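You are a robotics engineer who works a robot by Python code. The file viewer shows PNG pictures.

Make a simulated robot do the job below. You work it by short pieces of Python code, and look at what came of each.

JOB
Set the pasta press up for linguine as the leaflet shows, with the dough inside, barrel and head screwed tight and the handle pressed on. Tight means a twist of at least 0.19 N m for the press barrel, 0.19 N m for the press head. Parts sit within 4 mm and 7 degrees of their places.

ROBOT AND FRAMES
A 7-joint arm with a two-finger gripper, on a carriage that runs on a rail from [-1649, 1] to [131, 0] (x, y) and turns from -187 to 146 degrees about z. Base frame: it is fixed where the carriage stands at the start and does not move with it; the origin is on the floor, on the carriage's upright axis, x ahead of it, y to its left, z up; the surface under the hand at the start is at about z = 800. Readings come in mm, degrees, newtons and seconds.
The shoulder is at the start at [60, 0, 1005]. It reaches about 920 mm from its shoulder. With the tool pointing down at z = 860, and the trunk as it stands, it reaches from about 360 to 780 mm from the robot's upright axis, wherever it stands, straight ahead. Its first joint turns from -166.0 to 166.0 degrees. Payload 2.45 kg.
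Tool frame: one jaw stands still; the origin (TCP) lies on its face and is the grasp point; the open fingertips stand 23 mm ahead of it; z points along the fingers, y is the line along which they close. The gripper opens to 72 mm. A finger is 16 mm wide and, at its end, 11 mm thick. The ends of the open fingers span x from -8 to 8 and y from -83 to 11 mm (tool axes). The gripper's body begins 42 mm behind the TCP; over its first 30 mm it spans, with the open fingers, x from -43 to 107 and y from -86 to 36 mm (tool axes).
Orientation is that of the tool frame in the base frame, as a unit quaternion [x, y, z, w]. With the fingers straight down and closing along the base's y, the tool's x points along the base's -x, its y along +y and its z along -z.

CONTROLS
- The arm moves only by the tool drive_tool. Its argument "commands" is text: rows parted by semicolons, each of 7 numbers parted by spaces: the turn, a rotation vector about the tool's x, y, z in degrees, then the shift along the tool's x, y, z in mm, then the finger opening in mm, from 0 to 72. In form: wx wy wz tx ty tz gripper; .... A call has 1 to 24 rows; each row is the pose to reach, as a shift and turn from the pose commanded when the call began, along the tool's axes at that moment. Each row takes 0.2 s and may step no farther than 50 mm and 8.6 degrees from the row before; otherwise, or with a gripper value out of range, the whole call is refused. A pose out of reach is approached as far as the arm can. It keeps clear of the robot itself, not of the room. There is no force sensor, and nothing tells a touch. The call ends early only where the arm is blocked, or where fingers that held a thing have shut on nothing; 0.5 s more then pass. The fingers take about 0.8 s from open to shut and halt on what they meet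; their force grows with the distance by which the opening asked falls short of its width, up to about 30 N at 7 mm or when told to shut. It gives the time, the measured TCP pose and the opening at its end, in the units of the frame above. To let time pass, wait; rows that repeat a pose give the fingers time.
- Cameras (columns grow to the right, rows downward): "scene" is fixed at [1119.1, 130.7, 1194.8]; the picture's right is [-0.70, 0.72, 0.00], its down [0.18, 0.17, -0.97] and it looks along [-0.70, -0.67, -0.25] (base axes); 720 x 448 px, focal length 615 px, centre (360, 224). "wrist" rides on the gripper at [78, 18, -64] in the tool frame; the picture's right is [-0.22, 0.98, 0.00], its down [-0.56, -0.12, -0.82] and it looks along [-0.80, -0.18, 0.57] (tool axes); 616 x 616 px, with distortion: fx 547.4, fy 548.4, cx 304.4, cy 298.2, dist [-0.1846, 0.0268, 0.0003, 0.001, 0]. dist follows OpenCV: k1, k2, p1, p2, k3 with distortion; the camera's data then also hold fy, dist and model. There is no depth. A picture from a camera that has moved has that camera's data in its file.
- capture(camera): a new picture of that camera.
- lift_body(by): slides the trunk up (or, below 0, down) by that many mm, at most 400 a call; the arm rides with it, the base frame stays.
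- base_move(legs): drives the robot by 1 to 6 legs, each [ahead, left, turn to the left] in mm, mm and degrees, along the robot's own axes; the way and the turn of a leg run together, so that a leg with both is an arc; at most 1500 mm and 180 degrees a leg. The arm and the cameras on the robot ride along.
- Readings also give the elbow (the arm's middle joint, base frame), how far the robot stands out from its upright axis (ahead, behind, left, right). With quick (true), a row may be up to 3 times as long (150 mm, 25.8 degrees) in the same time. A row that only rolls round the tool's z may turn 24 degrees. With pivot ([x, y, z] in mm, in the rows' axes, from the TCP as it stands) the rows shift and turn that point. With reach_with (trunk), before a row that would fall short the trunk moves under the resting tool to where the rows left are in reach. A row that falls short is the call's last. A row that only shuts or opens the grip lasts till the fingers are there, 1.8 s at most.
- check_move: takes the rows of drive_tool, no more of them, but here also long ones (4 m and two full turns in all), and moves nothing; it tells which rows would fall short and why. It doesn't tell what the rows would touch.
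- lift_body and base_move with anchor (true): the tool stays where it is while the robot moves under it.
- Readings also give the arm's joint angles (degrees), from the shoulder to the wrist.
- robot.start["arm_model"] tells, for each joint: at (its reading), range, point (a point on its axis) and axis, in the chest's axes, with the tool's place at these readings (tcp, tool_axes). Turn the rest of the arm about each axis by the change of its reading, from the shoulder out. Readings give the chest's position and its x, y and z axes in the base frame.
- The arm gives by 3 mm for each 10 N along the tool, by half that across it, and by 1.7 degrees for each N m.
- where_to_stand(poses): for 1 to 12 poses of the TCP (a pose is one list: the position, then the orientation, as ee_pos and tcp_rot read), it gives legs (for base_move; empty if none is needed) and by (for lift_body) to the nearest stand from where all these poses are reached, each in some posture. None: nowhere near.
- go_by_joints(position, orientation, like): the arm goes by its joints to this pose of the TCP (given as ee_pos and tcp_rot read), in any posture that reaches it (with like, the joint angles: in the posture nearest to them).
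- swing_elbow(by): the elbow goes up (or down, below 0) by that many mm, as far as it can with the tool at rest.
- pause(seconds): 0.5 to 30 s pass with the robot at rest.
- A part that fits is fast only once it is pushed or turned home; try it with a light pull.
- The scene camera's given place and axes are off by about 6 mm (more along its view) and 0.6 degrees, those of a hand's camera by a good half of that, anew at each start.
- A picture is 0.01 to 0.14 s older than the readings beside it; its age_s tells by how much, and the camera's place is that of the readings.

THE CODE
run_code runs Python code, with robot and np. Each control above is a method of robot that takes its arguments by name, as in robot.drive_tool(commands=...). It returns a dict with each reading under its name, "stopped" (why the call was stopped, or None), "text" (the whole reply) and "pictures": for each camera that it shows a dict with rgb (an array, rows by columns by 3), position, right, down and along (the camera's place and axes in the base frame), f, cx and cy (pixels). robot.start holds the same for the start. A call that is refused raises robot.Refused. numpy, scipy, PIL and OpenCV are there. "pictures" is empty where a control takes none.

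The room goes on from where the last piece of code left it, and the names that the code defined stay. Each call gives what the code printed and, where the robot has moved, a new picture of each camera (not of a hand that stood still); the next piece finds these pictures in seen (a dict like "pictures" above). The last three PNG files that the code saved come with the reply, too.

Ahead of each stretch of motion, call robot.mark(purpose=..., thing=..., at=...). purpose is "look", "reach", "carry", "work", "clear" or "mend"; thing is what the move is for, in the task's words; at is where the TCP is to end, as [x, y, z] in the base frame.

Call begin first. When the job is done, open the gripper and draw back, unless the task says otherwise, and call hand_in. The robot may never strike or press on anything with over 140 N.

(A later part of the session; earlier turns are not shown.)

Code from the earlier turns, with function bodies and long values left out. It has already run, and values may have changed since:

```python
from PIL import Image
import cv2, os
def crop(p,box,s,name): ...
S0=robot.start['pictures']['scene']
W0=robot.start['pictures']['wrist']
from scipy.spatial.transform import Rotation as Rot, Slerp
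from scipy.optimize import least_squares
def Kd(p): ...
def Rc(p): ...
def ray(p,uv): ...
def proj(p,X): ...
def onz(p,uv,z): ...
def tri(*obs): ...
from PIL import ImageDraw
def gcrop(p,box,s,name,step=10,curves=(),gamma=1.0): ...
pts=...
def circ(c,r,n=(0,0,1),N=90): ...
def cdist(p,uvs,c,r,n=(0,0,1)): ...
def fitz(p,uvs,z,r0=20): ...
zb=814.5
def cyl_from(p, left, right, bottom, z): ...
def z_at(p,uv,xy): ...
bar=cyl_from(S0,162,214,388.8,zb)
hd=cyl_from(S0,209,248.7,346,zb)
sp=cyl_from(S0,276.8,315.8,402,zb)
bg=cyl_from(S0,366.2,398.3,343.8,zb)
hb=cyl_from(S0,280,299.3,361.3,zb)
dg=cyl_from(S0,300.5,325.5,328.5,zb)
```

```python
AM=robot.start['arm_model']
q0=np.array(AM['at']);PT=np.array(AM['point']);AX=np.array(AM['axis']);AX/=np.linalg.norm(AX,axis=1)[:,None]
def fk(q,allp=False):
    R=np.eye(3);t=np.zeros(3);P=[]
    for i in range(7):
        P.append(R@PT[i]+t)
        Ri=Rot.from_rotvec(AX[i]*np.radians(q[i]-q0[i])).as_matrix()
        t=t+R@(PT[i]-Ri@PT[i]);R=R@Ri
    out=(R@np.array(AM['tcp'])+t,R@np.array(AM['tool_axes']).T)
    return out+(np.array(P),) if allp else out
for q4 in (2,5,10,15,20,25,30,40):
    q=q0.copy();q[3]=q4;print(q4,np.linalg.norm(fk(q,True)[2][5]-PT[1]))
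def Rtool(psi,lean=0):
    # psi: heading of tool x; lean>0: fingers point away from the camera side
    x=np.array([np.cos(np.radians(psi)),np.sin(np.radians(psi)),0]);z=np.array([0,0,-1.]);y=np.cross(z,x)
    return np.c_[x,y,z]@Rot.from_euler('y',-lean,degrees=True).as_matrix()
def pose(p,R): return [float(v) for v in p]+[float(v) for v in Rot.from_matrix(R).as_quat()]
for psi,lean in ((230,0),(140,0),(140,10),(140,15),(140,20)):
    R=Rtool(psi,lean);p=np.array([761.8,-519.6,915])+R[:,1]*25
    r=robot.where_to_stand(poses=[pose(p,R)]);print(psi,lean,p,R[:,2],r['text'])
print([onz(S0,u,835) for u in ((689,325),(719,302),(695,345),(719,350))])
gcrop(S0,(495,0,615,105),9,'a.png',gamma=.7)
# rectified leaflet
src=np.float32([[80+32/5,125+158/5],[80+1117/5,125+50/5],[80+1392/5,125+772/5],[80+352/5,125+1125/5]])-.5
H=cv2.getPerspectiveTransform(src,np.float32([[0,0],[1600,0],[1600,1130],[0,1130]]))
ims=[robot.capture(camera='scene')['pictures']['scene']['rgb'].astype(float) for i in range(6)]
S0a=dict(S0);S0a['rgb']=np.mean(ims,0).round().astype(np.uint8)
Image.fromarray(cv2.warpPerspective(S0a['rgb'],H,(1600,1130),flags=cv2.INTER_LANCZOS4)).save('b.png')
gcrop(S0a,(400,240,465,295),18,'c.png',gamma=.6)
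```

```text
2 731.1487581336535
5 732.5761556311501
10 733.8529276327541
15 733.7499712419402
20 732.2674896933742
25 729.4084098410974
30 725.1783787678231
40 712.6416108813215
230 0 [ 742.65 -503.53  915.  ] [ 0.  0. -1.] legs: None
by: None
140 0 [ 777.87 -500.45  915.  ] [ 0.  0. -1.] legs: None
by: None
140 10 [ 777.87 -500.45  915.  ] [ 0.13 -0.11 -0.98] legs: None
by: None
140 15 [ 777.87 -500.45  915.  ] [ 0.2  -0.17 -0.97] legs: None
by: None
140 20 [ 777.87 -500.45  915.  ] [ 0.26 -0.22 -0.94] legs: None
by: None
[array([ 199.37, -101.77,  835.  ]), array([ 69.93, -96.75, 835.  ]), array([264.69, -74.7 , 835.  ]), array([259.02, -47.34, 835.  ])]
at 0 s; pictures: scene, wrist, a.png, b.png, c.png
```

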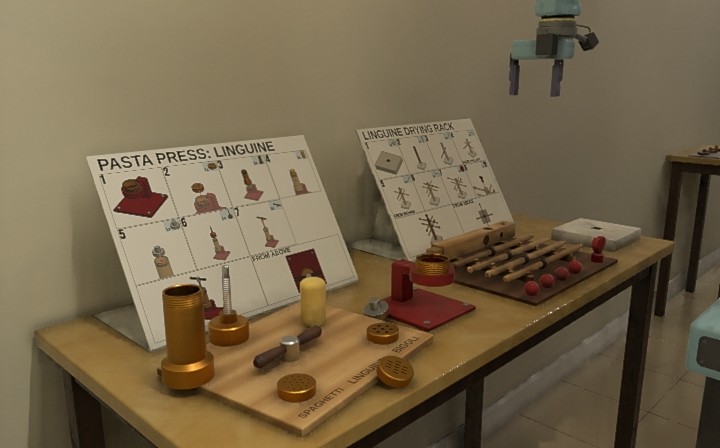

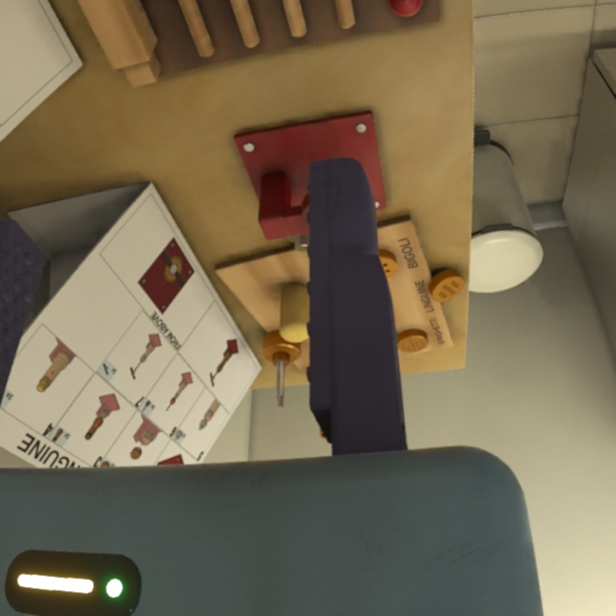

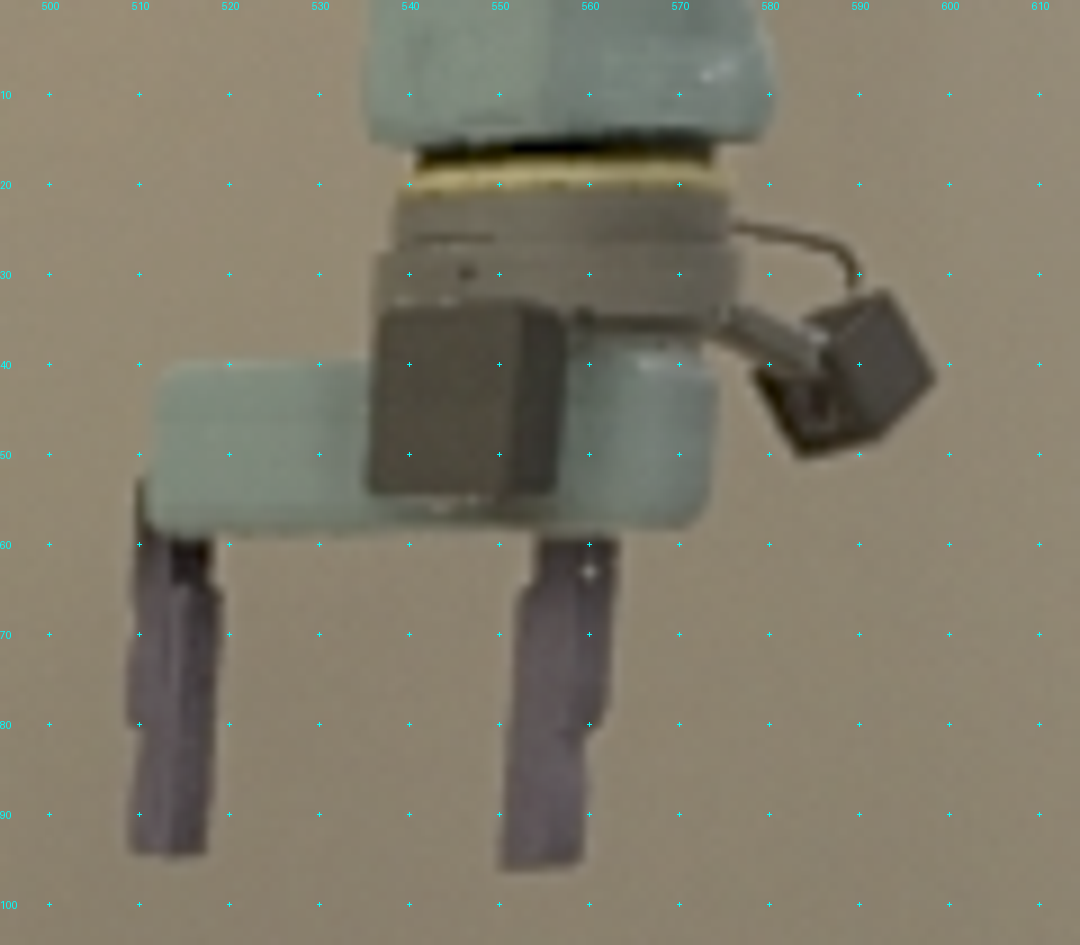

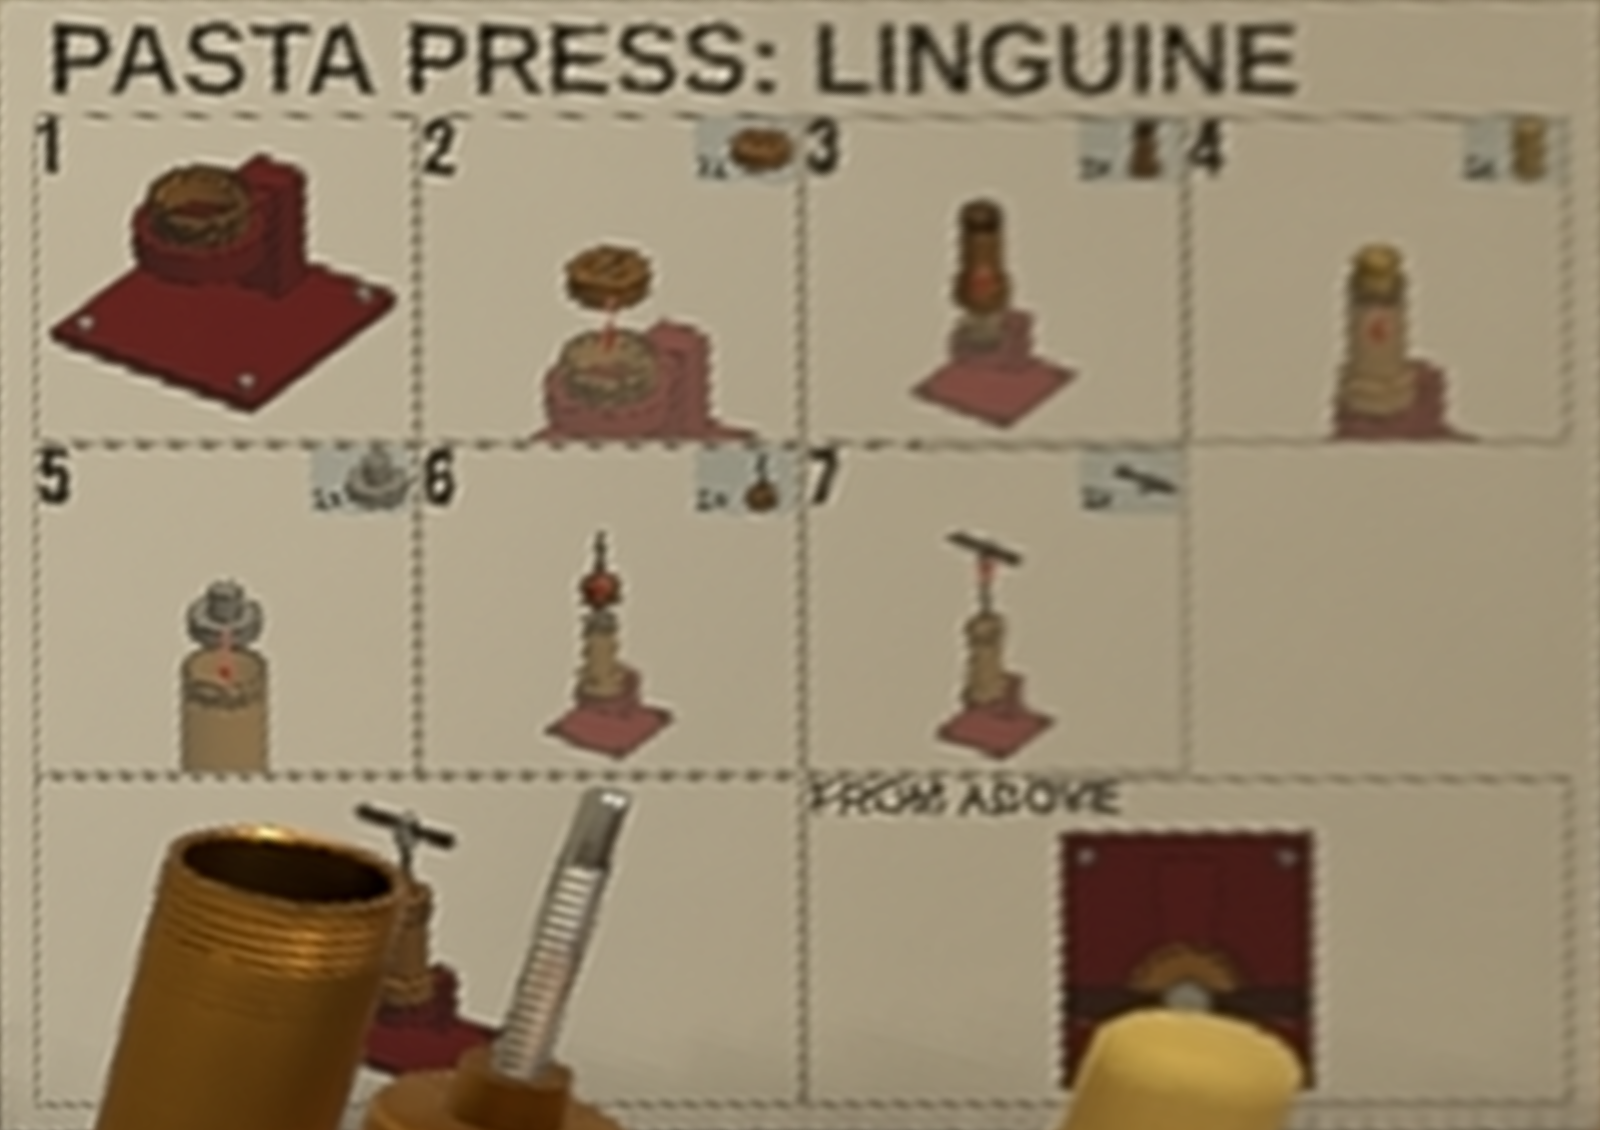

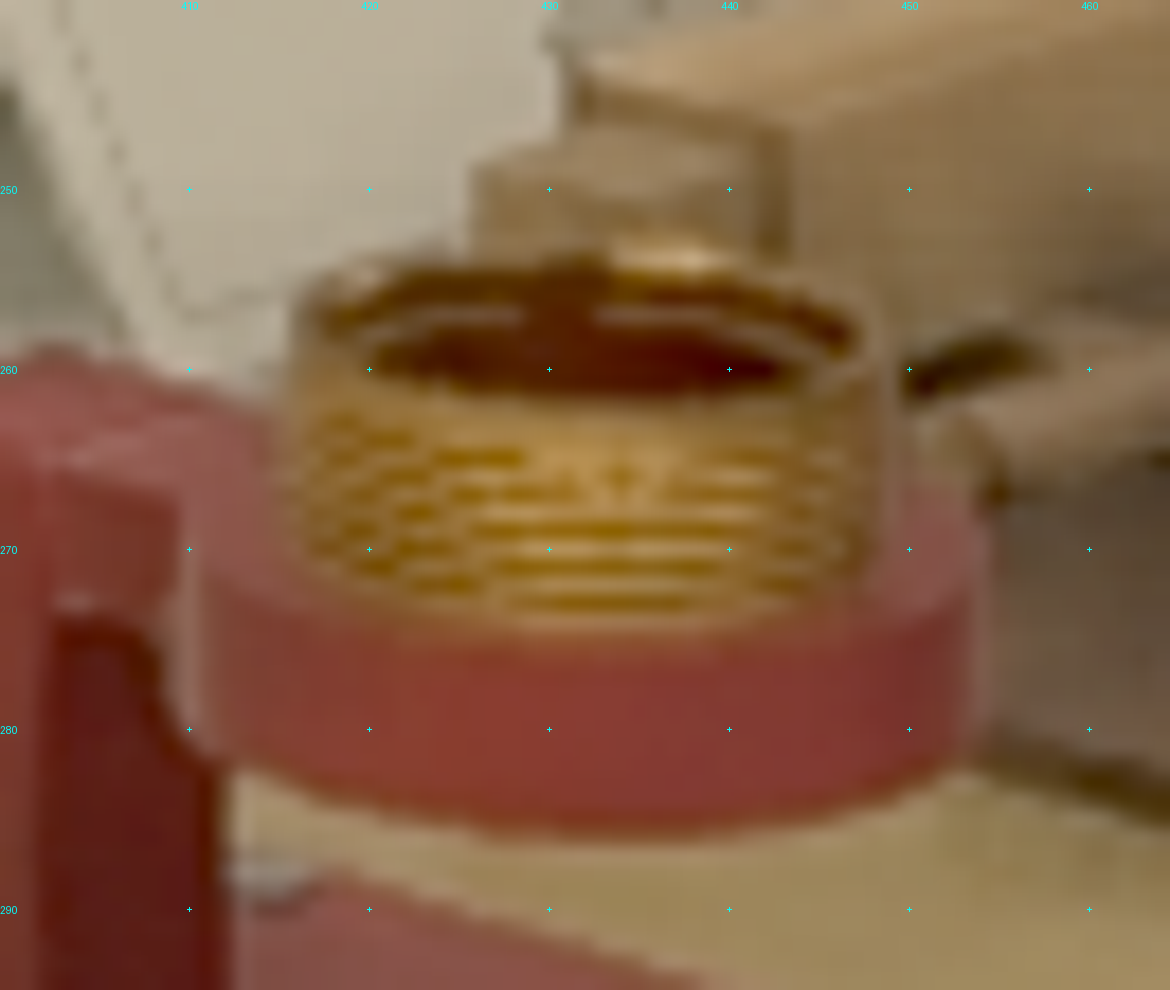

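```python
for psi,lean in ((140,25),(140,30),(140,35),(140,40),(140,50),(140,60),(140,75),(140,90),(-40,-45),(-40,-60),(-40,-90)):
    R=Rtool(psi,lean);p=np.array([761.8,-519.6,915])+R[:,1]*25
    r=robot.where_to_stand(poses=[pose(p,R)]);print(psi,lean,p,R[:,2],r['text'].replace('\n',' | '))
for nm,p,R in (('head',[659.5,-579.6,920],Rtool(140,0)),('head20',[659.5,-579.6,920],Rtool(140,20)),('handle',[638,-455,850],Rtool(189,0)),('die',[596,-330,845],Rtool(99,0))):
    print(nm,robot.where_to_stand(poses=[pose(p,R)])['text'].replace('\n',' | '))
CP=np.array(robot.start['ee_pos'],float);CR=Rot.from_quat(robot.start['tcp_rot']).as_matrix();CG=72
print(robot.start['tcp_rot'],robot.start['ee_pos'])
def rows_of(lst):
    out=[]
    for p,R,g in lst:
        w=Rot.from_matrix(CR.T@R).as_rotvec(degrees=True);t=CR.T@(np.array(p)-CP)
        out.append(' '.join('%.3f'%v for v in (*w,*t,g)))
    return '; '.join(out)
for lean in (10,15,20,25,30):
    R=Rtool(180,lean);p=np.array([817,25,915])
    r=robot.check_move(commands=rows_of([([500,-300,1050],R,72),(p,R,72)]));print(lean,r['text'].replace('\n',' | '))
```

```text
140 25 [ 777.87 -500.45  915.  ] [ 0.32 -0.27 -0.91] legs: [[128.0, -0.1, 0.0]] | by: 100.0
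140 30 [ 777.87 -500.45  915.  ] [ 0.38 -0.32 -0.87] legs: [[128.0, -0.1, 0.0]] | by: 0.0
140 35 [ 777.87 -500.45  915.  ] [ 0.44 -0.37 -0.82] legs: [[128.0, -0.1, 0.0]] | by: 0.0
140 40 [ 777.87 -500.45  915.  ] [ 0.49 -0.41 -0.77] legs: [[128.0, -0.1, 0.0]] | by: 0.0
140 50 [ 777.87 -500.45  915.  ] [ 0.59 -0.49 -0.64] legs: [[128.0, -0.1, 0.0]] | by: 0.0
140 60 [ 777.87 -500.45  915.  ] [ 0.66 -0.56 -0.5 ] legs: [[128.0, -0.1, 0.0]] | by: 0.0
140 75 [ 777.87 -500.45  915.  ] [ 0.74 -0.62 -0.26] legs: [[128.0, -0.1, 0.0]] | by: 0.0
140 90 [ 777.87 -500.45  915.  ] [ 0.77 -0.64 -0.  ] legs: [[128.0, -0.1, 0.0]] | by: -100.0
-40 -45 [ 745.73 -538.75  915.  ] [ 0.54 -0.45 -0.71] legs: [[128.0, -0.1, 0.0]] | by: 0.0
-40 -60 [ 745.73 -538.75  915.  ] [ 0.66 -0.56 -0.5 ] legs: [[128.0, -0.1, 0.0]] | by: 0.0
-40 -90 [ 745.73 -538.75  915.  ] [ 0.77 -0.64 -0.  ] legs: [[128.0, -0.1, 0.0]] | by: -100.0
head legs: None | by: None
head20 legs: [[128.0, -0.1, 0.0]] | by: 0.0
handle legs: [[128.0, -0.1, 0.0]] | by: 0.0
die legs: [[75.4, 0.0, 0.0]] | by: 0.0
[0.0, 1.0, 0.0, 0.0] [67.3, -410.9, 1164.5]
10 every row is in reach
15 every row is in reach
20 every row is in reach
25 every row is in reach
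30 every row is in reach
at 0 s; pictures: scene, wrist
```

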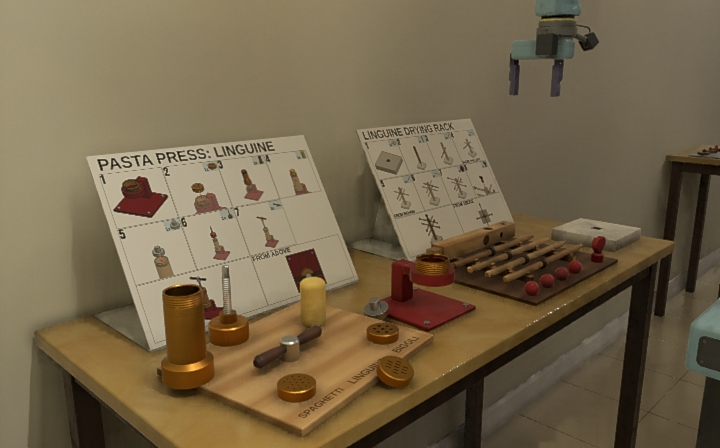

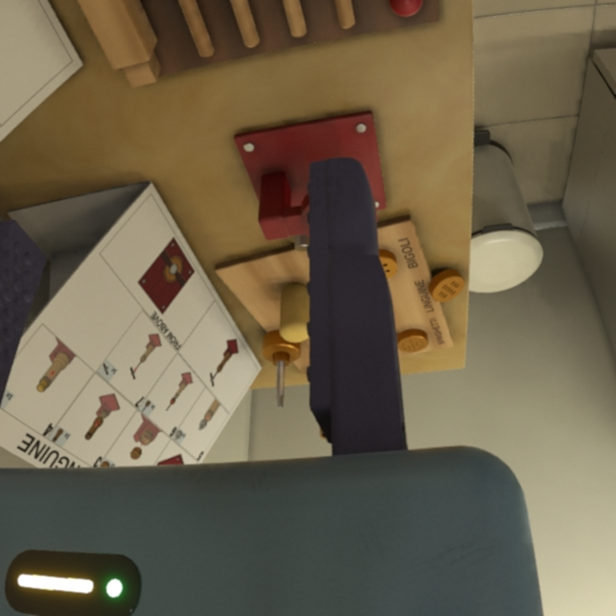

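```python
LOG=[]
def snap(name):
    r=robot.capture(camera='wrist');w=r['pictures']['wrist']
    w['tp']=np.array(r['ee_pos'],float);w['tR']=Rot.from_quat(r['tcp_rot']).as_matrix();w['g']=r['grip_width']
    s=robot.capture(camera='scene')['pictures']['scene'];s['tp']=w['tp'];s['tR']=w['tR'];s['g']=w['g']
    PW[name]=w;PS[name]=s;return r
PW={};PS={}
snap('0')
robot.mark(purpose='reach',thing='linguine die',at=[595,-325,843])
r=robot.base_move(legs=[[131,0,0]]);print(r['text'],r['stopped'])
snap('1')
r=robot.base_move(legs=[[0,0,-40]],anchor=True);print(r['text'],r['stopped'])
r=snap('2');print(r['ee_pos'],r['tcp_rot'])
```

```text
Traceback (most recent call last):
  File "code7", line 9, in <module>
    snap('0')
    ~~~~^^^^^
  File "code7", line 5, in snap
    w['tp']=np.array(r['ee_pos'],float);w['tR']=Rot.from_quat(r['tcp_rot']).as_matrix();w['g']=r['grip_width']
                     ~^^^^^^^^^^
KeyError: 'ee_pos'
at 0 s; pictures: none, as the robot has not moved
```

```python
r=robot.capture(camera='wrist');print(r.keys(),r['text']);print({a:b for a,b in r['pictures']['wrist'].items() if a!='rgb'})
print(CR.T@(W0['position']-CP));print(np.round(CR.T@Rc(W0),4).tolist())
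```

```text
dict_keys(['stopped', 'text', 'taken', 'pictures']) taken
{'position': array([ -10.6, -393.1, 1228.6]), 'right': array([ 0.22,  0.98, -0.  ]), 'down': array([ 0.56, -0.12,  0.82]), 'along': array([ 0.8 , -0.18, -0.57]), 'f': 547.4, 'cx': 304.4, 'cy': 298.2, 'fy': 548.4, 'dist': array([-0.18,  0.03,  0.  ,  0.  ,  0.  ]), 'model': 'radial', 'age_s': 0.13}
[ 77.9  17.8 -64.1]
[[-0.2179, -0.5597, -0.7995], [0.976, -0.1232, -0.1797], [0.0021, -0.8195, 0.5731]]
at 0 s; pictures: none, as the robot has not moved
```

```python
LAST=robot.start
def snap(name):
    w=robot.capture(camera='wrist')['pictures']['wrist'];r=LAST
    w['tp']=np.array(r['ee_pos'],float);w['tR']=Rot.from_quat(r['tcp_rot']).as_matrix();w['g']=r['grip_width']
    s=robot.capture(camera='scene')['pictures']['scene'];s['tp']=w['tp'];s['tR']=w['tR'];s['g']=w['g']
    PW[name]=w;PS[name]=s
snap('0')
robot.mark(purpose='reach',thing='linguine die',at=[595,-325,843])
LAST=r=robot.base_move(legs=[[131,0,0]]);print(r['text'],r['stopped'])
snap('1')
LAST=r=robot.base_move(legs=[[0,0,-40]],anchor=True);print(r['text'],r['stopped'])
snap('2')
Image.fromarray(PW['1']['rgb']).save('a.png')
```

```text
time: 1.4
ee_pos: [195.3, -410.4, 1164.1]
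tcp_rot: [-0.001, 1.0, 0.0, 0.0]
grip_width: 72.2
joint angles: [119.0, 8.5, 34.4, 99.5, -30.5, 87.3, -109.0]
elbow: [162.1, -92.0, 1403.6]
trunk travel left (down, up): [-488.0, 102.0]
robot x, y, heading: [125.5, -3.1, 0.5]
stands out: [219.0, 1987.0, 221.0, 496.0]
chest position: [127.1, -0.1, 1004.1]
chest axes: [[1.0, 0.0018, -0.0003], [-0.0018, 1.0, 0.0], [0.0003, 0.0, 1.0]] None
time: 7.6
ee_pos: [193.2, -410.8, 1163.3]
tcp_rot: [0.003, 1.0, 0.0, -0.002]
grip_width: 72.2
joint angles: [93.3, 2.9, 48.7, 106.0, -27.4, 85.7, -108.6]
elbow: [160.6, -94.3, 1410.0]
trunk travel left (down, up): [-488.0, 102.0]
robot x, y, heading: [131.3, -3.0, -40.3]
stands out: [382.0, 1597.0, 231.0, 1375.0]
chest position: [127.1, 0.0, 1004.1]
chest axes: [[0.7638, -0.6454, 0.0], [0.6454, 0.7638, -0.0001], [0.0001, 0.0001, 1.0]] None
at 8 s; pictures: scene, wrist, a.png
```

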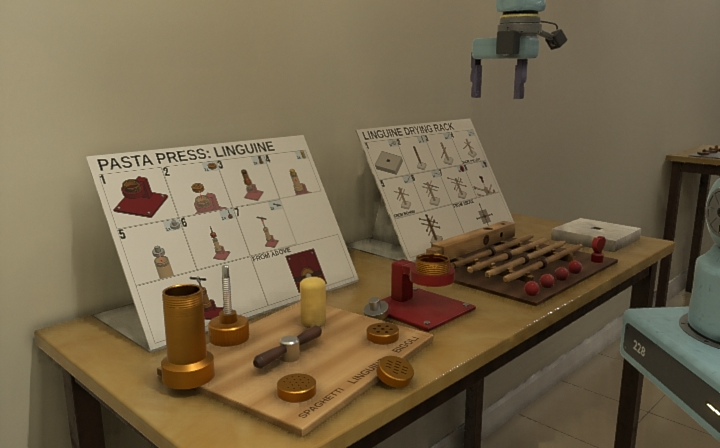

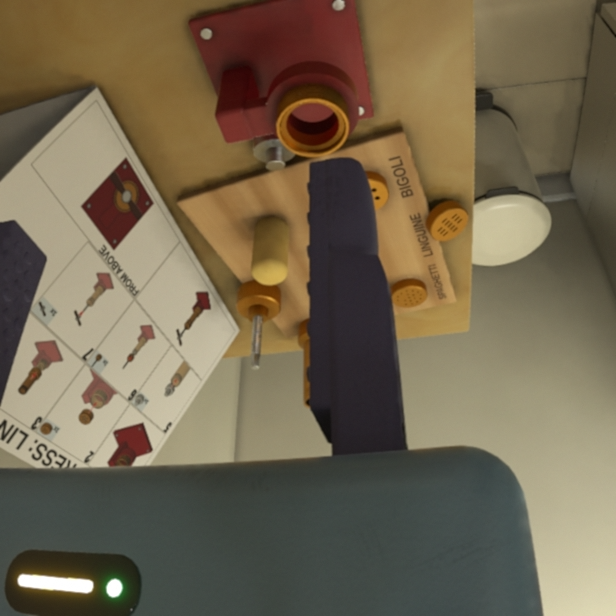

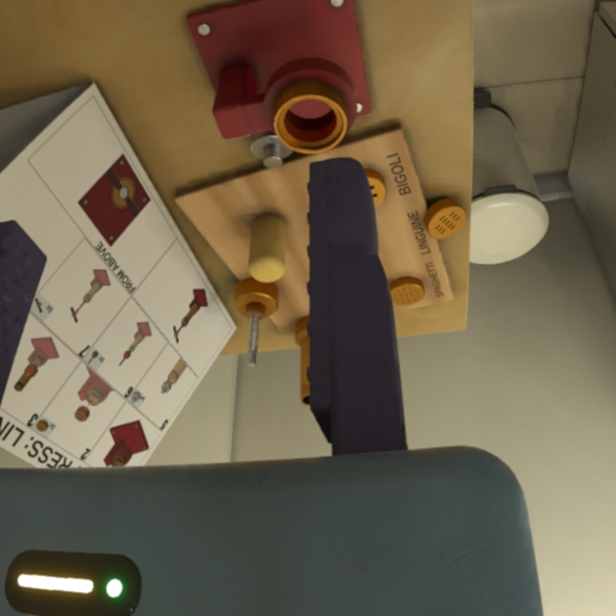

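```python
gcrop(PW['2'],(245,60,375,180),10,'a.png',gamma=.8)
gcrop(PW['2'],(380,185,480,315),9,'b.png',gamma=.8)
p=PW['2'];print(p['tR'].T@(p['position']-p['tp']));print(np.round(p['tR'].T@Rc(p),4).tolist())
```

```text
[ 78.46  17.73 -62.99]
[[-0.2184, -0.5584, -0.8003], [0.9759, -0.1255, -0.1788], [-0.0006, -0.82, 0.5724]]
at 8 s; pictures: a.png, b.png
```

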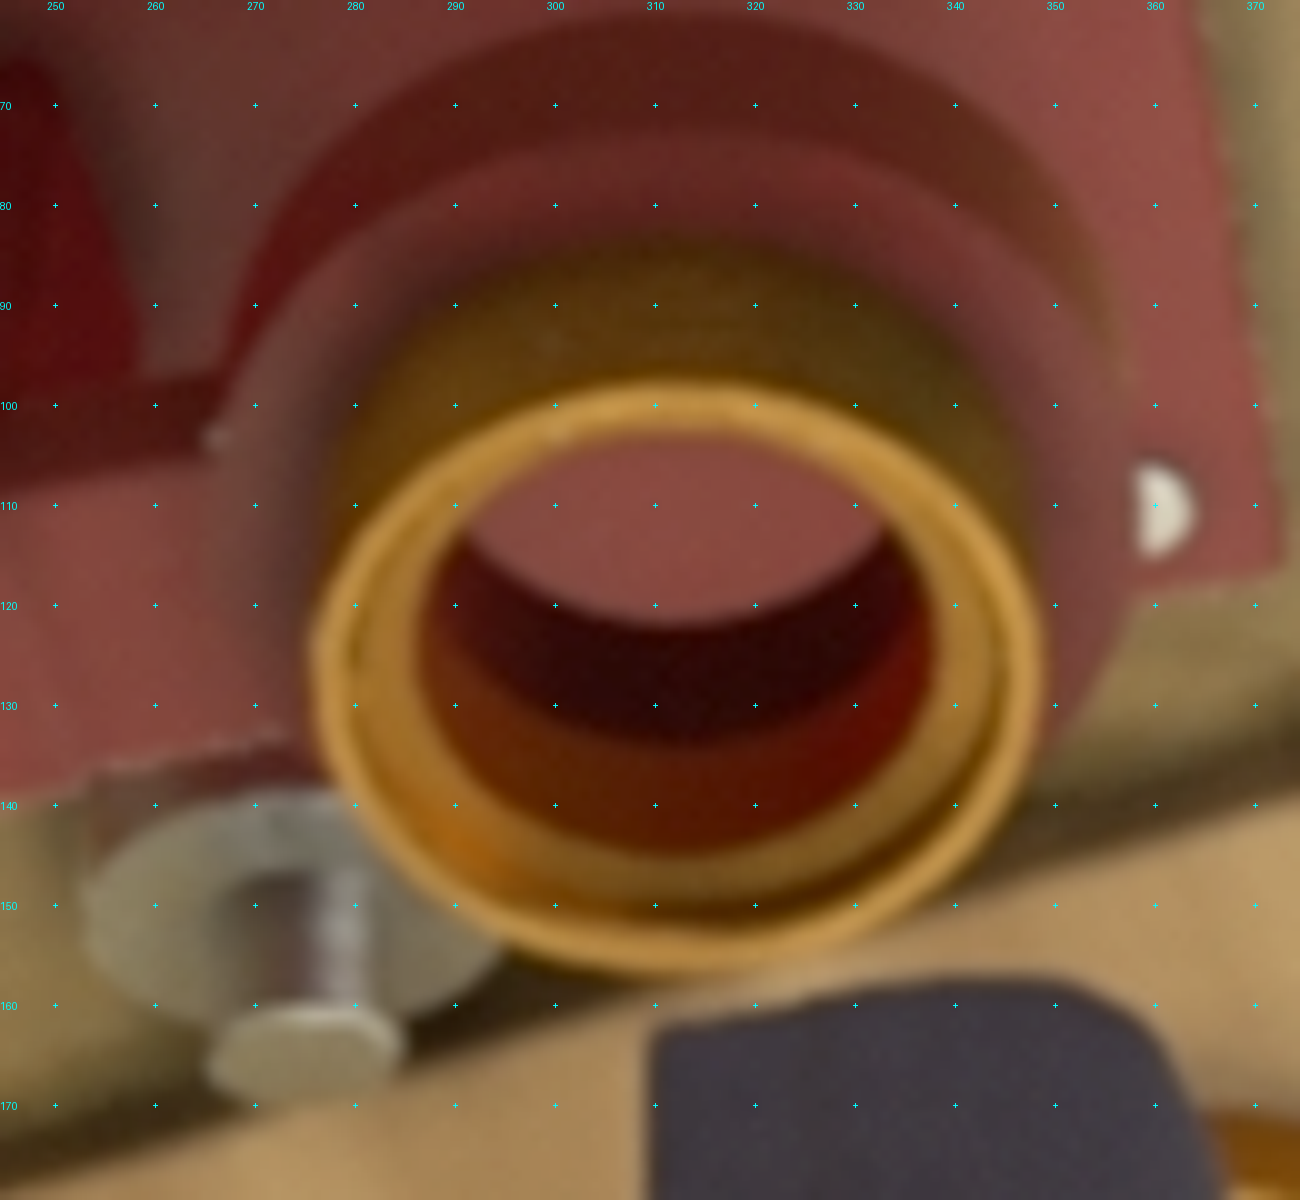

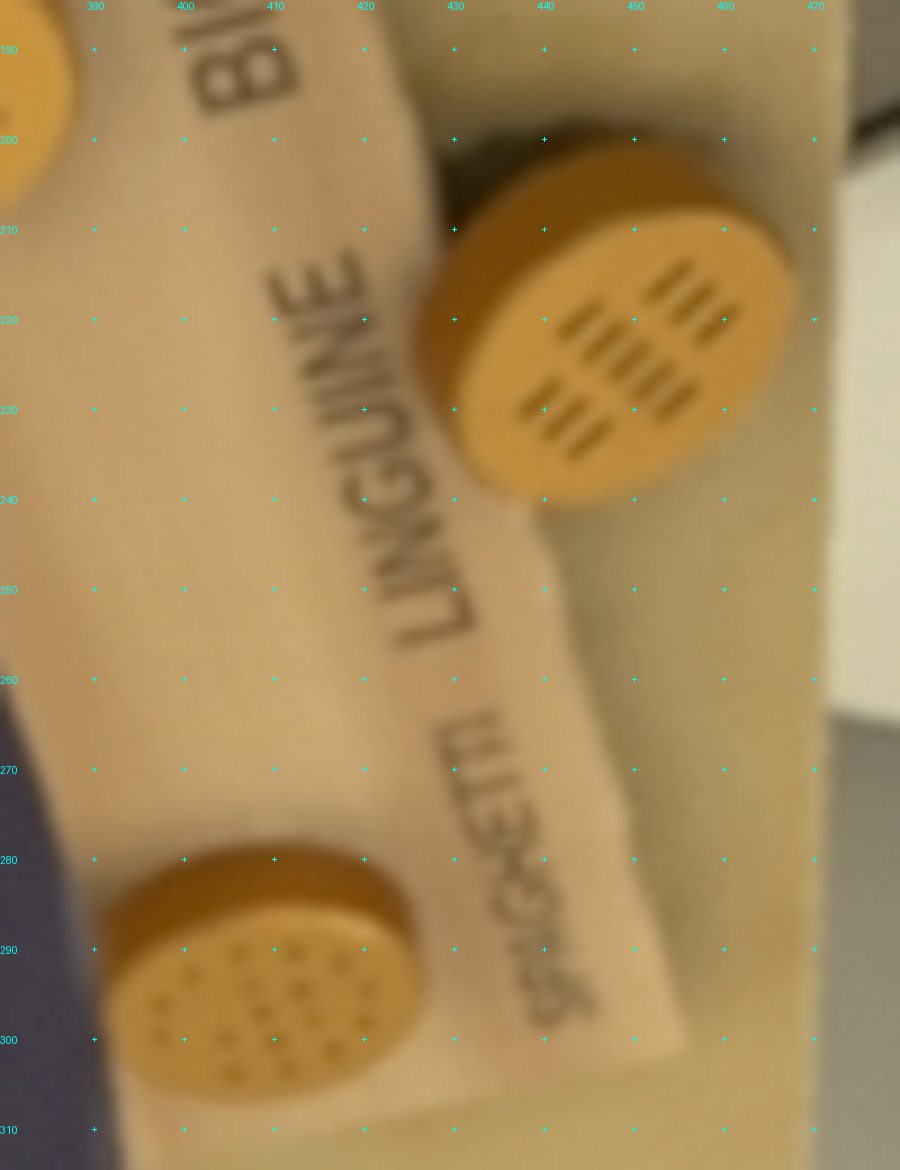

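```python
from scipy.ndimage import map_coordinates, gaussian_filter
def edges(p,pts,closed=True,w=3,mask=None,sig=0.7,minmag=2,pol=0):
    uv=proj(p,pts); t=np.gradient(uv,axis=0)
    if closed: t=np.roll(uv,-1,0)-np.roll(uv,1,0)
    t/=np.linalg.norm(t,axis=1)[:,None];n=np.c_[t[:,1],-t[:,0]]
    if closed and np.mean(np.sum(n*(uv-uv.mean(0)),1))<0:n=-n
    im=gaussian_filter(p['rgb'].astype(float),(sig,sig,0));s=np.arange(-w,w+.01,.1);out=[]
    H,W=im.shape[:2]
    for i in range(len(uv)):
        if mask is not None and not mask(uv[i],n[i]):continue
        if not(w+1<uv[i,0]<W-w-2 and w+1<uv[i,1]<H-w-2):continue
        def pr(o):
            q=uv[i]+np.outer(s+o,n[i]);return np.array([map_coordinates(im[...,c],[q[:,1],q[:,0]],order=1) for c in range(3)])
        d=(pr(.6)-pr(-.6)+pr(1.0)-pr(-1.0))/3.2
        g=np.linalg.norm(d,axis=0) if pol==0 else pol*d.sum(0)/1.73
        k=g.argmax()
        if 1<k<len(s)-2 and g[k]>minmag: out.append(uv[i]+s[k]*n[i])
    return np.array(out)
def nrm(a,b): v=np.array([a,b,1.]);return v/np.linalg.norm(v)
print(seen['wrist']['position'],PW['2']['position'],robot.capture(camera='wrist')['pictures']['wrist']['position'])
dS=[(378.3,363),(381,358),(390,355.3),(400,357),(408,362),(413.3,371),(410,377.5),(401,379.5),(391,377),(382,370.5)]
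dW=[(430.3,230),(433,221.5),(440,213.5),(447,209.3),(456,207.5),(464,210),(467.7,217),(465,226),(459,233),(450,239),(442,240.8),(434,238)]
dW0=[(431.5,293),(434,286),(440,280),(447,276.8),(455,275.5),(461,277.5),(464,283),(461,290.5),(455,296),(447,300.3),(440,301.3),(434,299)]
f=lambda x:np.r_[cdist(S0,dS,x[:3],x[3],nrm(*x[4:6])),cdist(PW['2'],dW,x[:3]+[0,x[6],0],x[3],nrm(*x[4:6])),cdist(W0,dW0,x[:3]+[0,x[7],x[8]],x[3],nrm(*x[4:6]))]
s=least_squares(f,[572,-337,823,23,-.06,.36,0,0,0]);print(s.x,np.abs(s.fun).max(),np.degrees(np.arccos(nrm(*s.x[4:6])[2])),np.degrees(np.arctan2(s.x[5],s.x[4])))
print(tri((S0,(432.3,257.7)),(PW['2'],(312.2,126.5))))
```

```text
[ 115.1 -392.6 1226.6] [ 115.1 -392.6 1226.6] [ 115.1 -392.6 1226.6]
[ 572.76 -335.1   823.36   22.98   -0.06    0.32   -1.38   -2.24    0.15] 0.7992160672101027 17.819343187902383 101.18787979728637
(array([ 359.71, -443.42,  897.57]), [0.38, 0.38])
at 8 s; pictures: none, as the robot has not moved
```

```python
from scipy.special import comb
CP=np.array(LAST['ee_pos'],float);CR=Rot.from_quat(LAST['tcp_rot']).as_matrix();CG=72
def meas(r=None):
    r=r or LAST;return np.array(r['ee_pos'],float),Rot.from_quat(r['tcp_rot']).as_matrix()
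def drive(lst,quiet=False,**kw):
    global CP,CR,CG,LAST
    r=robot.drive_tool(commands=rows_of(lst),**kw);LAST=r
    CP,CR,CG=np.array(lst[-1][0],float),lst[-1][1],lst[-1][2]
    p,R=meas(r);e=Rot.from_matrix(R@CR.T).as_rotvec(degrees=True)
    LOG.append((r['time'],CP.copy(),CR.copy(),p,R,r['grip_width'],r['joint angles']))
    print('t',r['time'],'n',len(lst),'pos',p,'err',p-CP,'rot err',e,'g',r['grip_width'],'q',r['joint angles'],'STOP:'+str(r['stopped']) if r['stopped'] else '')
    if r['stopped'] or not quiet: print([l for l in r['text'].split('\n') if l.split(':')[0] not in robot.start.keys()])
    return r
def path(ctrl,R1,g1=None,v=42,w=7.5,rspan=(0,1),gspan=(0,1),nmin=2,start=None):
    p0,R0,g0=start or (CP,CR,CG)
    g1=g0 if g1 is None else g1
    C=np.array([p0]+[np.array(c,float) for c in ctrl]);k=len(C)-1
    u=np.linspace(0,1,400);B=sum(np.outer(comb(k,i)*u**i*(1-u)**(k-i),C[i]) for i in range(k+1))
    L=np.r_[0,np.cumsum(np.linalg.norm(np.diff(B,axis=0),axis=1))]+u*1e-6;L/=L[-1]
    rv=Rot.from_matrix(R0.T@R1).as_rotvec()
    sp=lambda s,a:np.clip((s-a[0])/(a[1]-a[0]),0,1)
    for n in range(nmin,200):
        t=np.arange(n+1)/n;a=.3
        s=np.where(t<a,t*t/(2*a),np.where(t>1-a,1-a-(1-t)**2/(2*a),t-a/2))/(1-a)
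        P=np.c_[tuple(np.interp(s,L,B[:,j]) for j in range(3))];sr=sp(s,rspan)
        if np.linalg.norm(np.diff(P,axis=0),axis=1).max()<=v and np.degrees(np.linalg.norm(rv))*np.diff(sr).max()<=w:break
    return [(P[i],R0@Rot.from_rotvec(rv*sr[i]).as_matrix(),g0+(g1-g0)*sp(s[i],gspan)) for i in range(1,n+1)]
def chk(l): t=robot.check_move(commands=rows_of(l))['text'];print(len(l),t);return t.startswith('every row')
DC=np.array([572.5,-336,823.4]);Rd=Rtool(99.5,18)
pre=DC+Rd@np.array([4,30,-66])
l=path([[400,-370,1100],pre-Rd[:,2]*90,pre],Rd,62,rspan=(0,.92))
if chk(l):
    robot.mark(purpose='reach',thing='linguine die',at=list(DC+Rd@np.array([0,23.5,-16])))
    drive(l);snap('3')
```

```text
18 every row is in reach
t 11.6 n 18 pos [ 597.8 -305.8  885.7] err [-0.29  1.38  0.77] rot err [-0.02 -0.21  0.06] g 61.9 q [6.1, 37.9, 26.0, 113.6, -70.6, 40.9, 94.8] 
["joints allow a turn about the tool's z of: [210.0, -270.0]"]
at 12 s; pictures: scene, wrist
```

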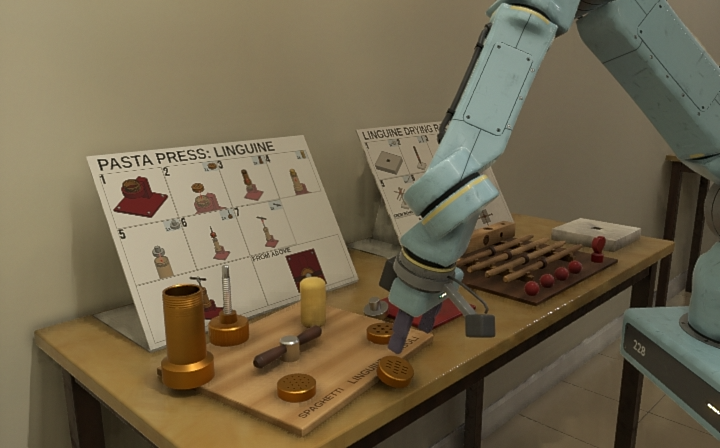

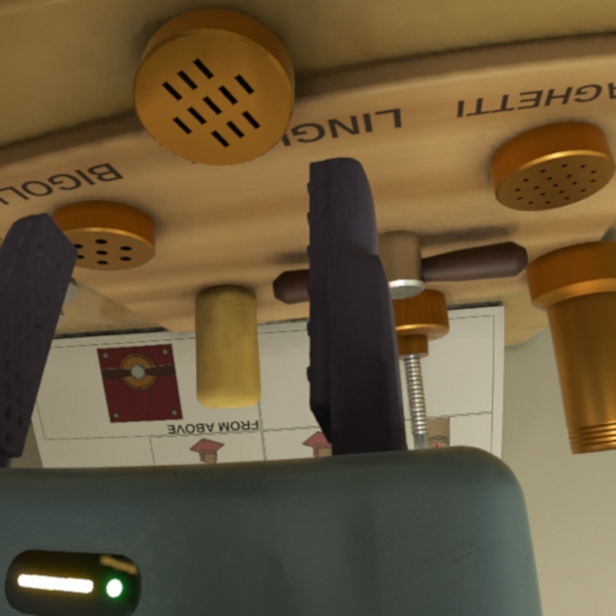

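```python
p=PW['3'];print(p['tR'].T@(p['position']-p['tp']));print(np.round(p['tR'].T@Rc(p),4).tolist())
def seg(a,b,n=25): return np.linspace(a,b,n)
def fing(g):
    o=[]
    for y in (0,-g):
        o+= [seg([8,y,23],[-8,y,23]),seg([8,y,23],[8,y,-30],60),seg([-8,y,23],[-8,y,-30],60)]
    o+=[seg([8,0,23],[8,11,23]),seg([8,-g,23],[8,-g-11,23])]
    return np.vstack(o)
T=lambda p,X:p['tp']+np.atleast_2d(X)@p['tR'].T
gcrop(p,(0,0,420,470),3,'a.png',step=20,curves=[T(p,fing(61.9)),circ(DC,23,-Rd[:,2])],gamma=.6)
gcrop(PS['3'],(360,280,460,395),10,'b.png',curves=[T(p,fing(61.9))],gamma=.6)
gcrop(p,(0,190,110,330),8,'c.png',step=10,curves=[T(p,fing(61.9))],gamma=.5)
```

```text
[ 77.75  17.37 -62.63]
[[-0.2187, -0.5594, -0.7995], [0.9758, -0.1241, -0.1801], [0.0016, -0.8195, 0.573]]
at 12 s; pictures: a.png, b.png, c.png
```

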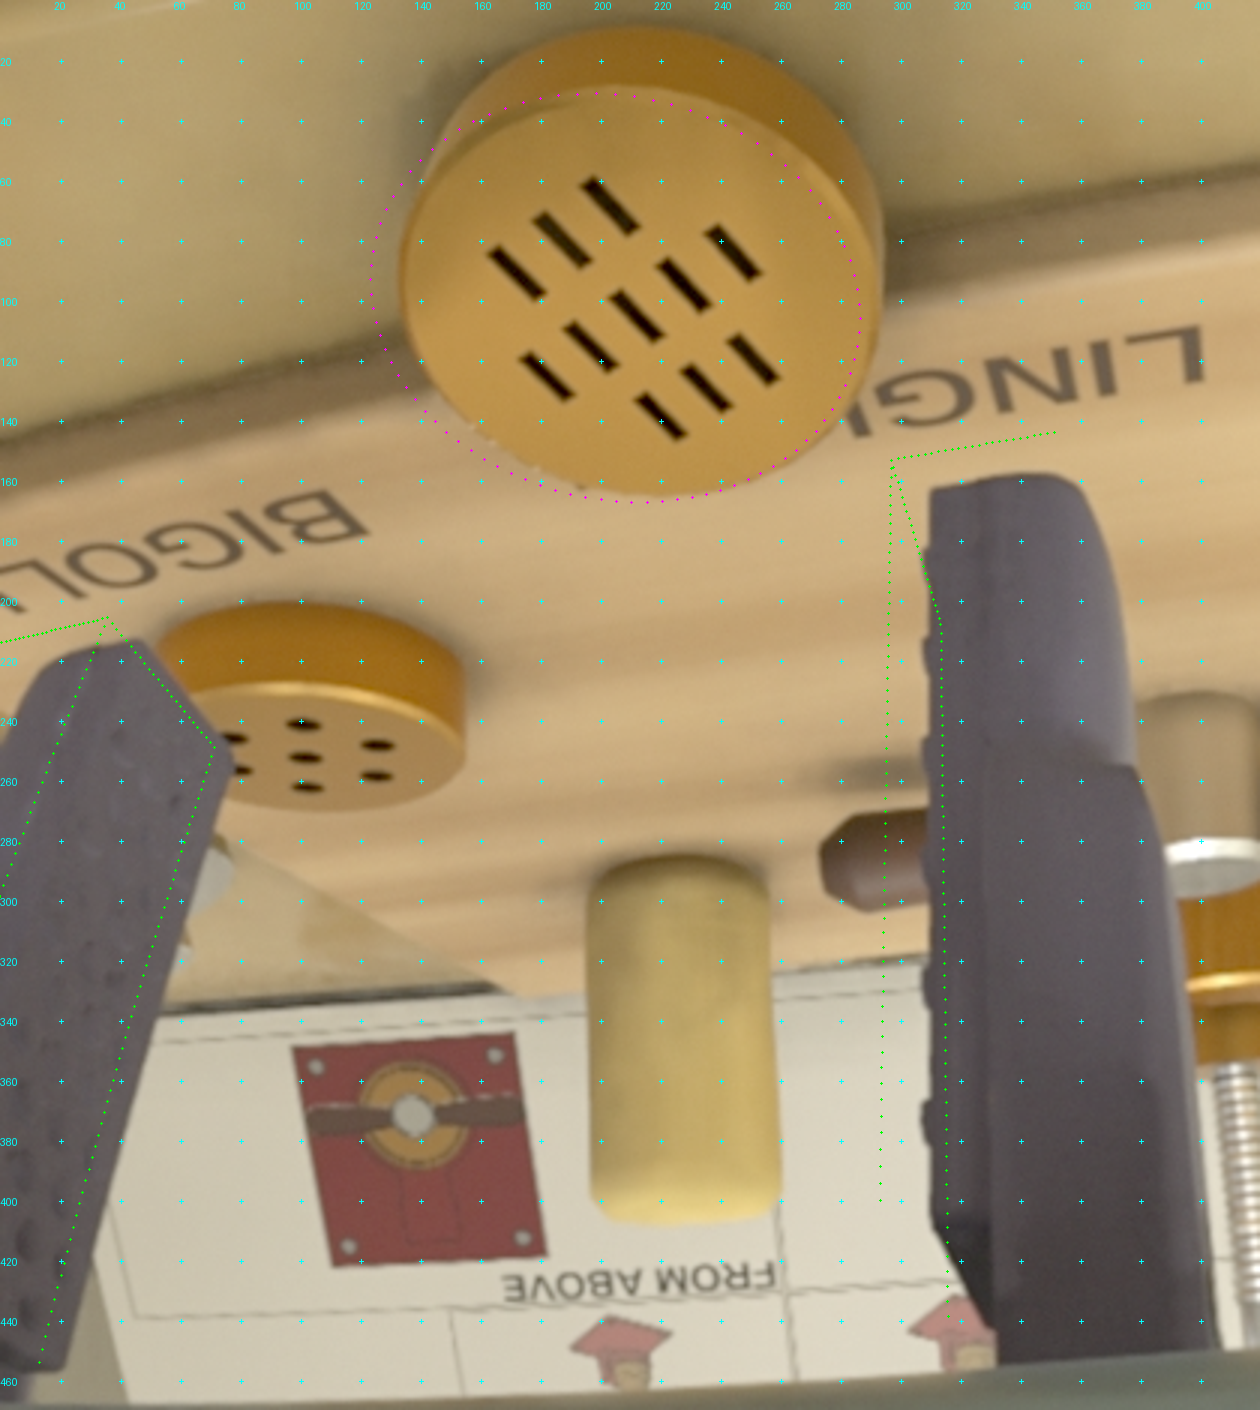

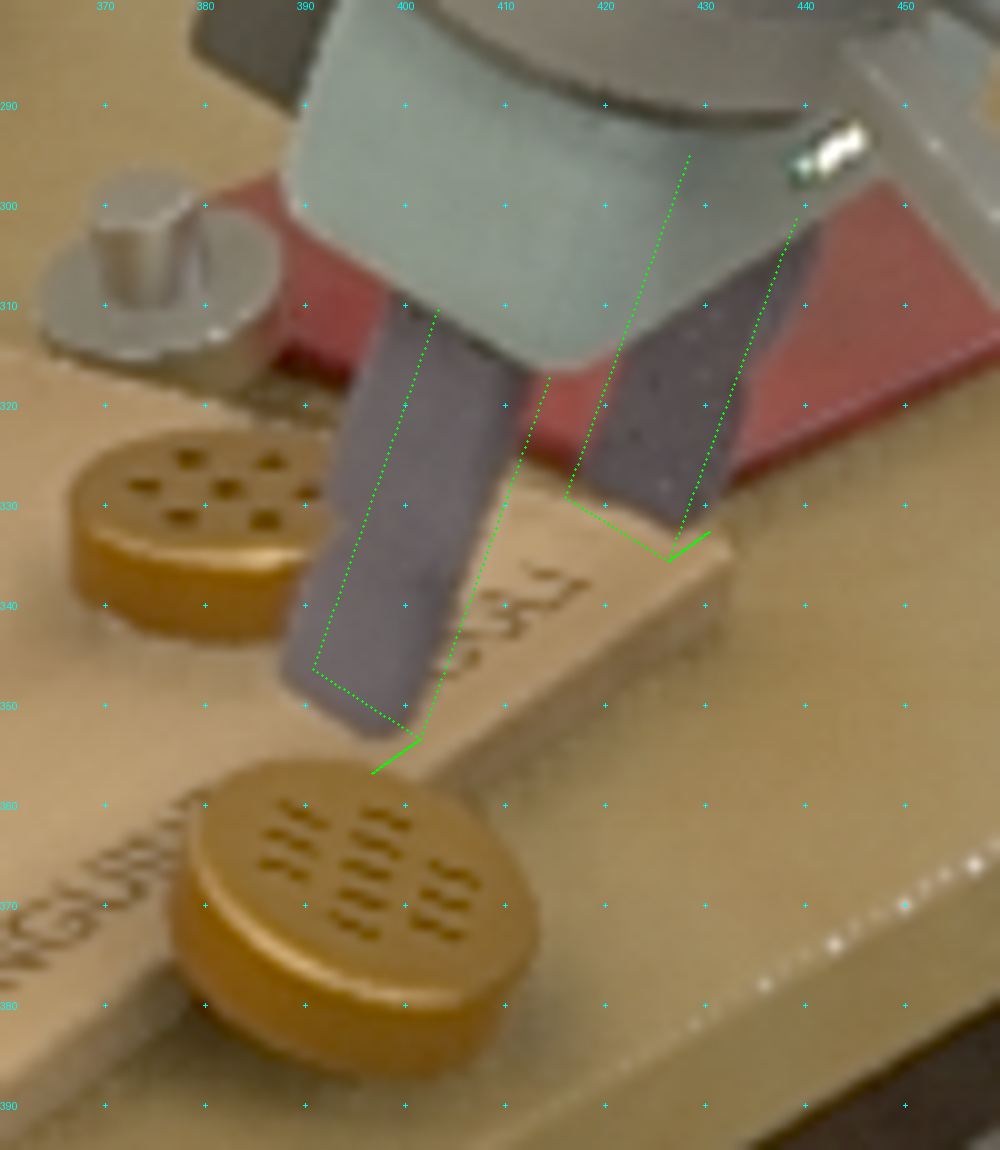

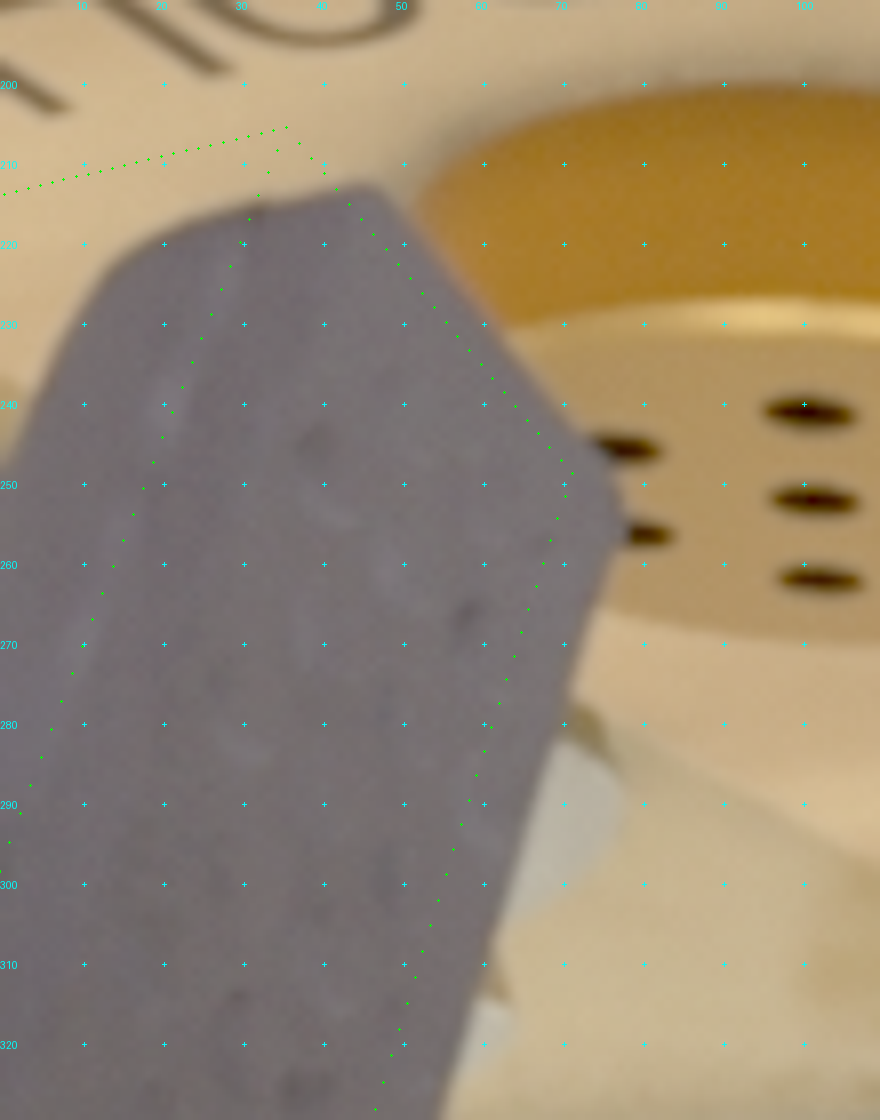

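```python
R00=Rot.from_quat([0,1,0,0]).as_matrix()
tc0=np.array([77.9,17.8,-64.1]);Rc0=Rot.from_matrix([PW[k]['tR'].T@Rc(PW[k]) for k in '0123']).mean().as_matrix()
def tcp_of(p):
    R=Rc(p)@Rc0.T;return p['position']-R@tc0,R
for k in '0123':
    t,R=tcp_of(PW[k]);print(k,t,PW[k]['tp'],Rot.from_matrix(R@PW[k]['tR'].T).as_rotvec(degrees=True))
print(CP)
def mosaic(items,name,h=14,s=10,cols=5,gamma=.7):
    n=len(items);W=2*h*s;M=Image.new('RGB',(W*cols,W*((n+cols-1)//cols)))
    for i,(lab,p,uv) in enumerate(items):
        u0,v0=int(round(uv[0]))-h,int(round(uv[1]))-h
        a=(255*(p['rgb']/255.)**gamma).astype(np.uint8)
        im=Image.fromarray(a).crop((u0,v0,u0+2*h,v0+2*h)).resize((W,W),Image.BICUBIC);d=ImageDraw.Draw(im)
        x,y=(uv[0]+.5-u0)*s,(uv[1]+.5-v0)*s;d.line([x-7,y,x+7,y],fill=(0,255,0));d.line([x,y-7,x,y+7],fill=(0,255,0))
        d.text((2,2),'%s %.1f %.1f'%(lab,*uv),fill=(0,255,255));M.paste(im,((i%cols)*W,(i//cols)*W))
    M.save(name)
gcrop(PW['2'],(65,140,160,255),9,'a.png',gamma=.7)
gcrop(PW['0'],(125,225,205,325),9,'b.png',gamma=.7)
gcrop(PW['3'],(440,60,616,460),3.5,'c.png',step=20,gamma=.7)
```

```text
0 [  67.28 -410.97 1164.5 ] [  67.3 -410.9 1164.5] [-0.09  0.02  0.02]
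1 [ 195.3  -411.51 1164.02] [ 195.3 -410.4 1164.1] [0.09 0.04 0.02]
2 [ 192.71 -410.82 1162.26] [ 193.2 -410.8 1163.3] [ 0.05 -0.07 -0.01]
3 [ 597.37 -306.46  884.35] [ 597.8 -305.8  885.7] [-0.    0.05 -0.05]
[ 598.09 -307.18  884.93]
at 12 s; pictures: a.png, b.png, c.png
```

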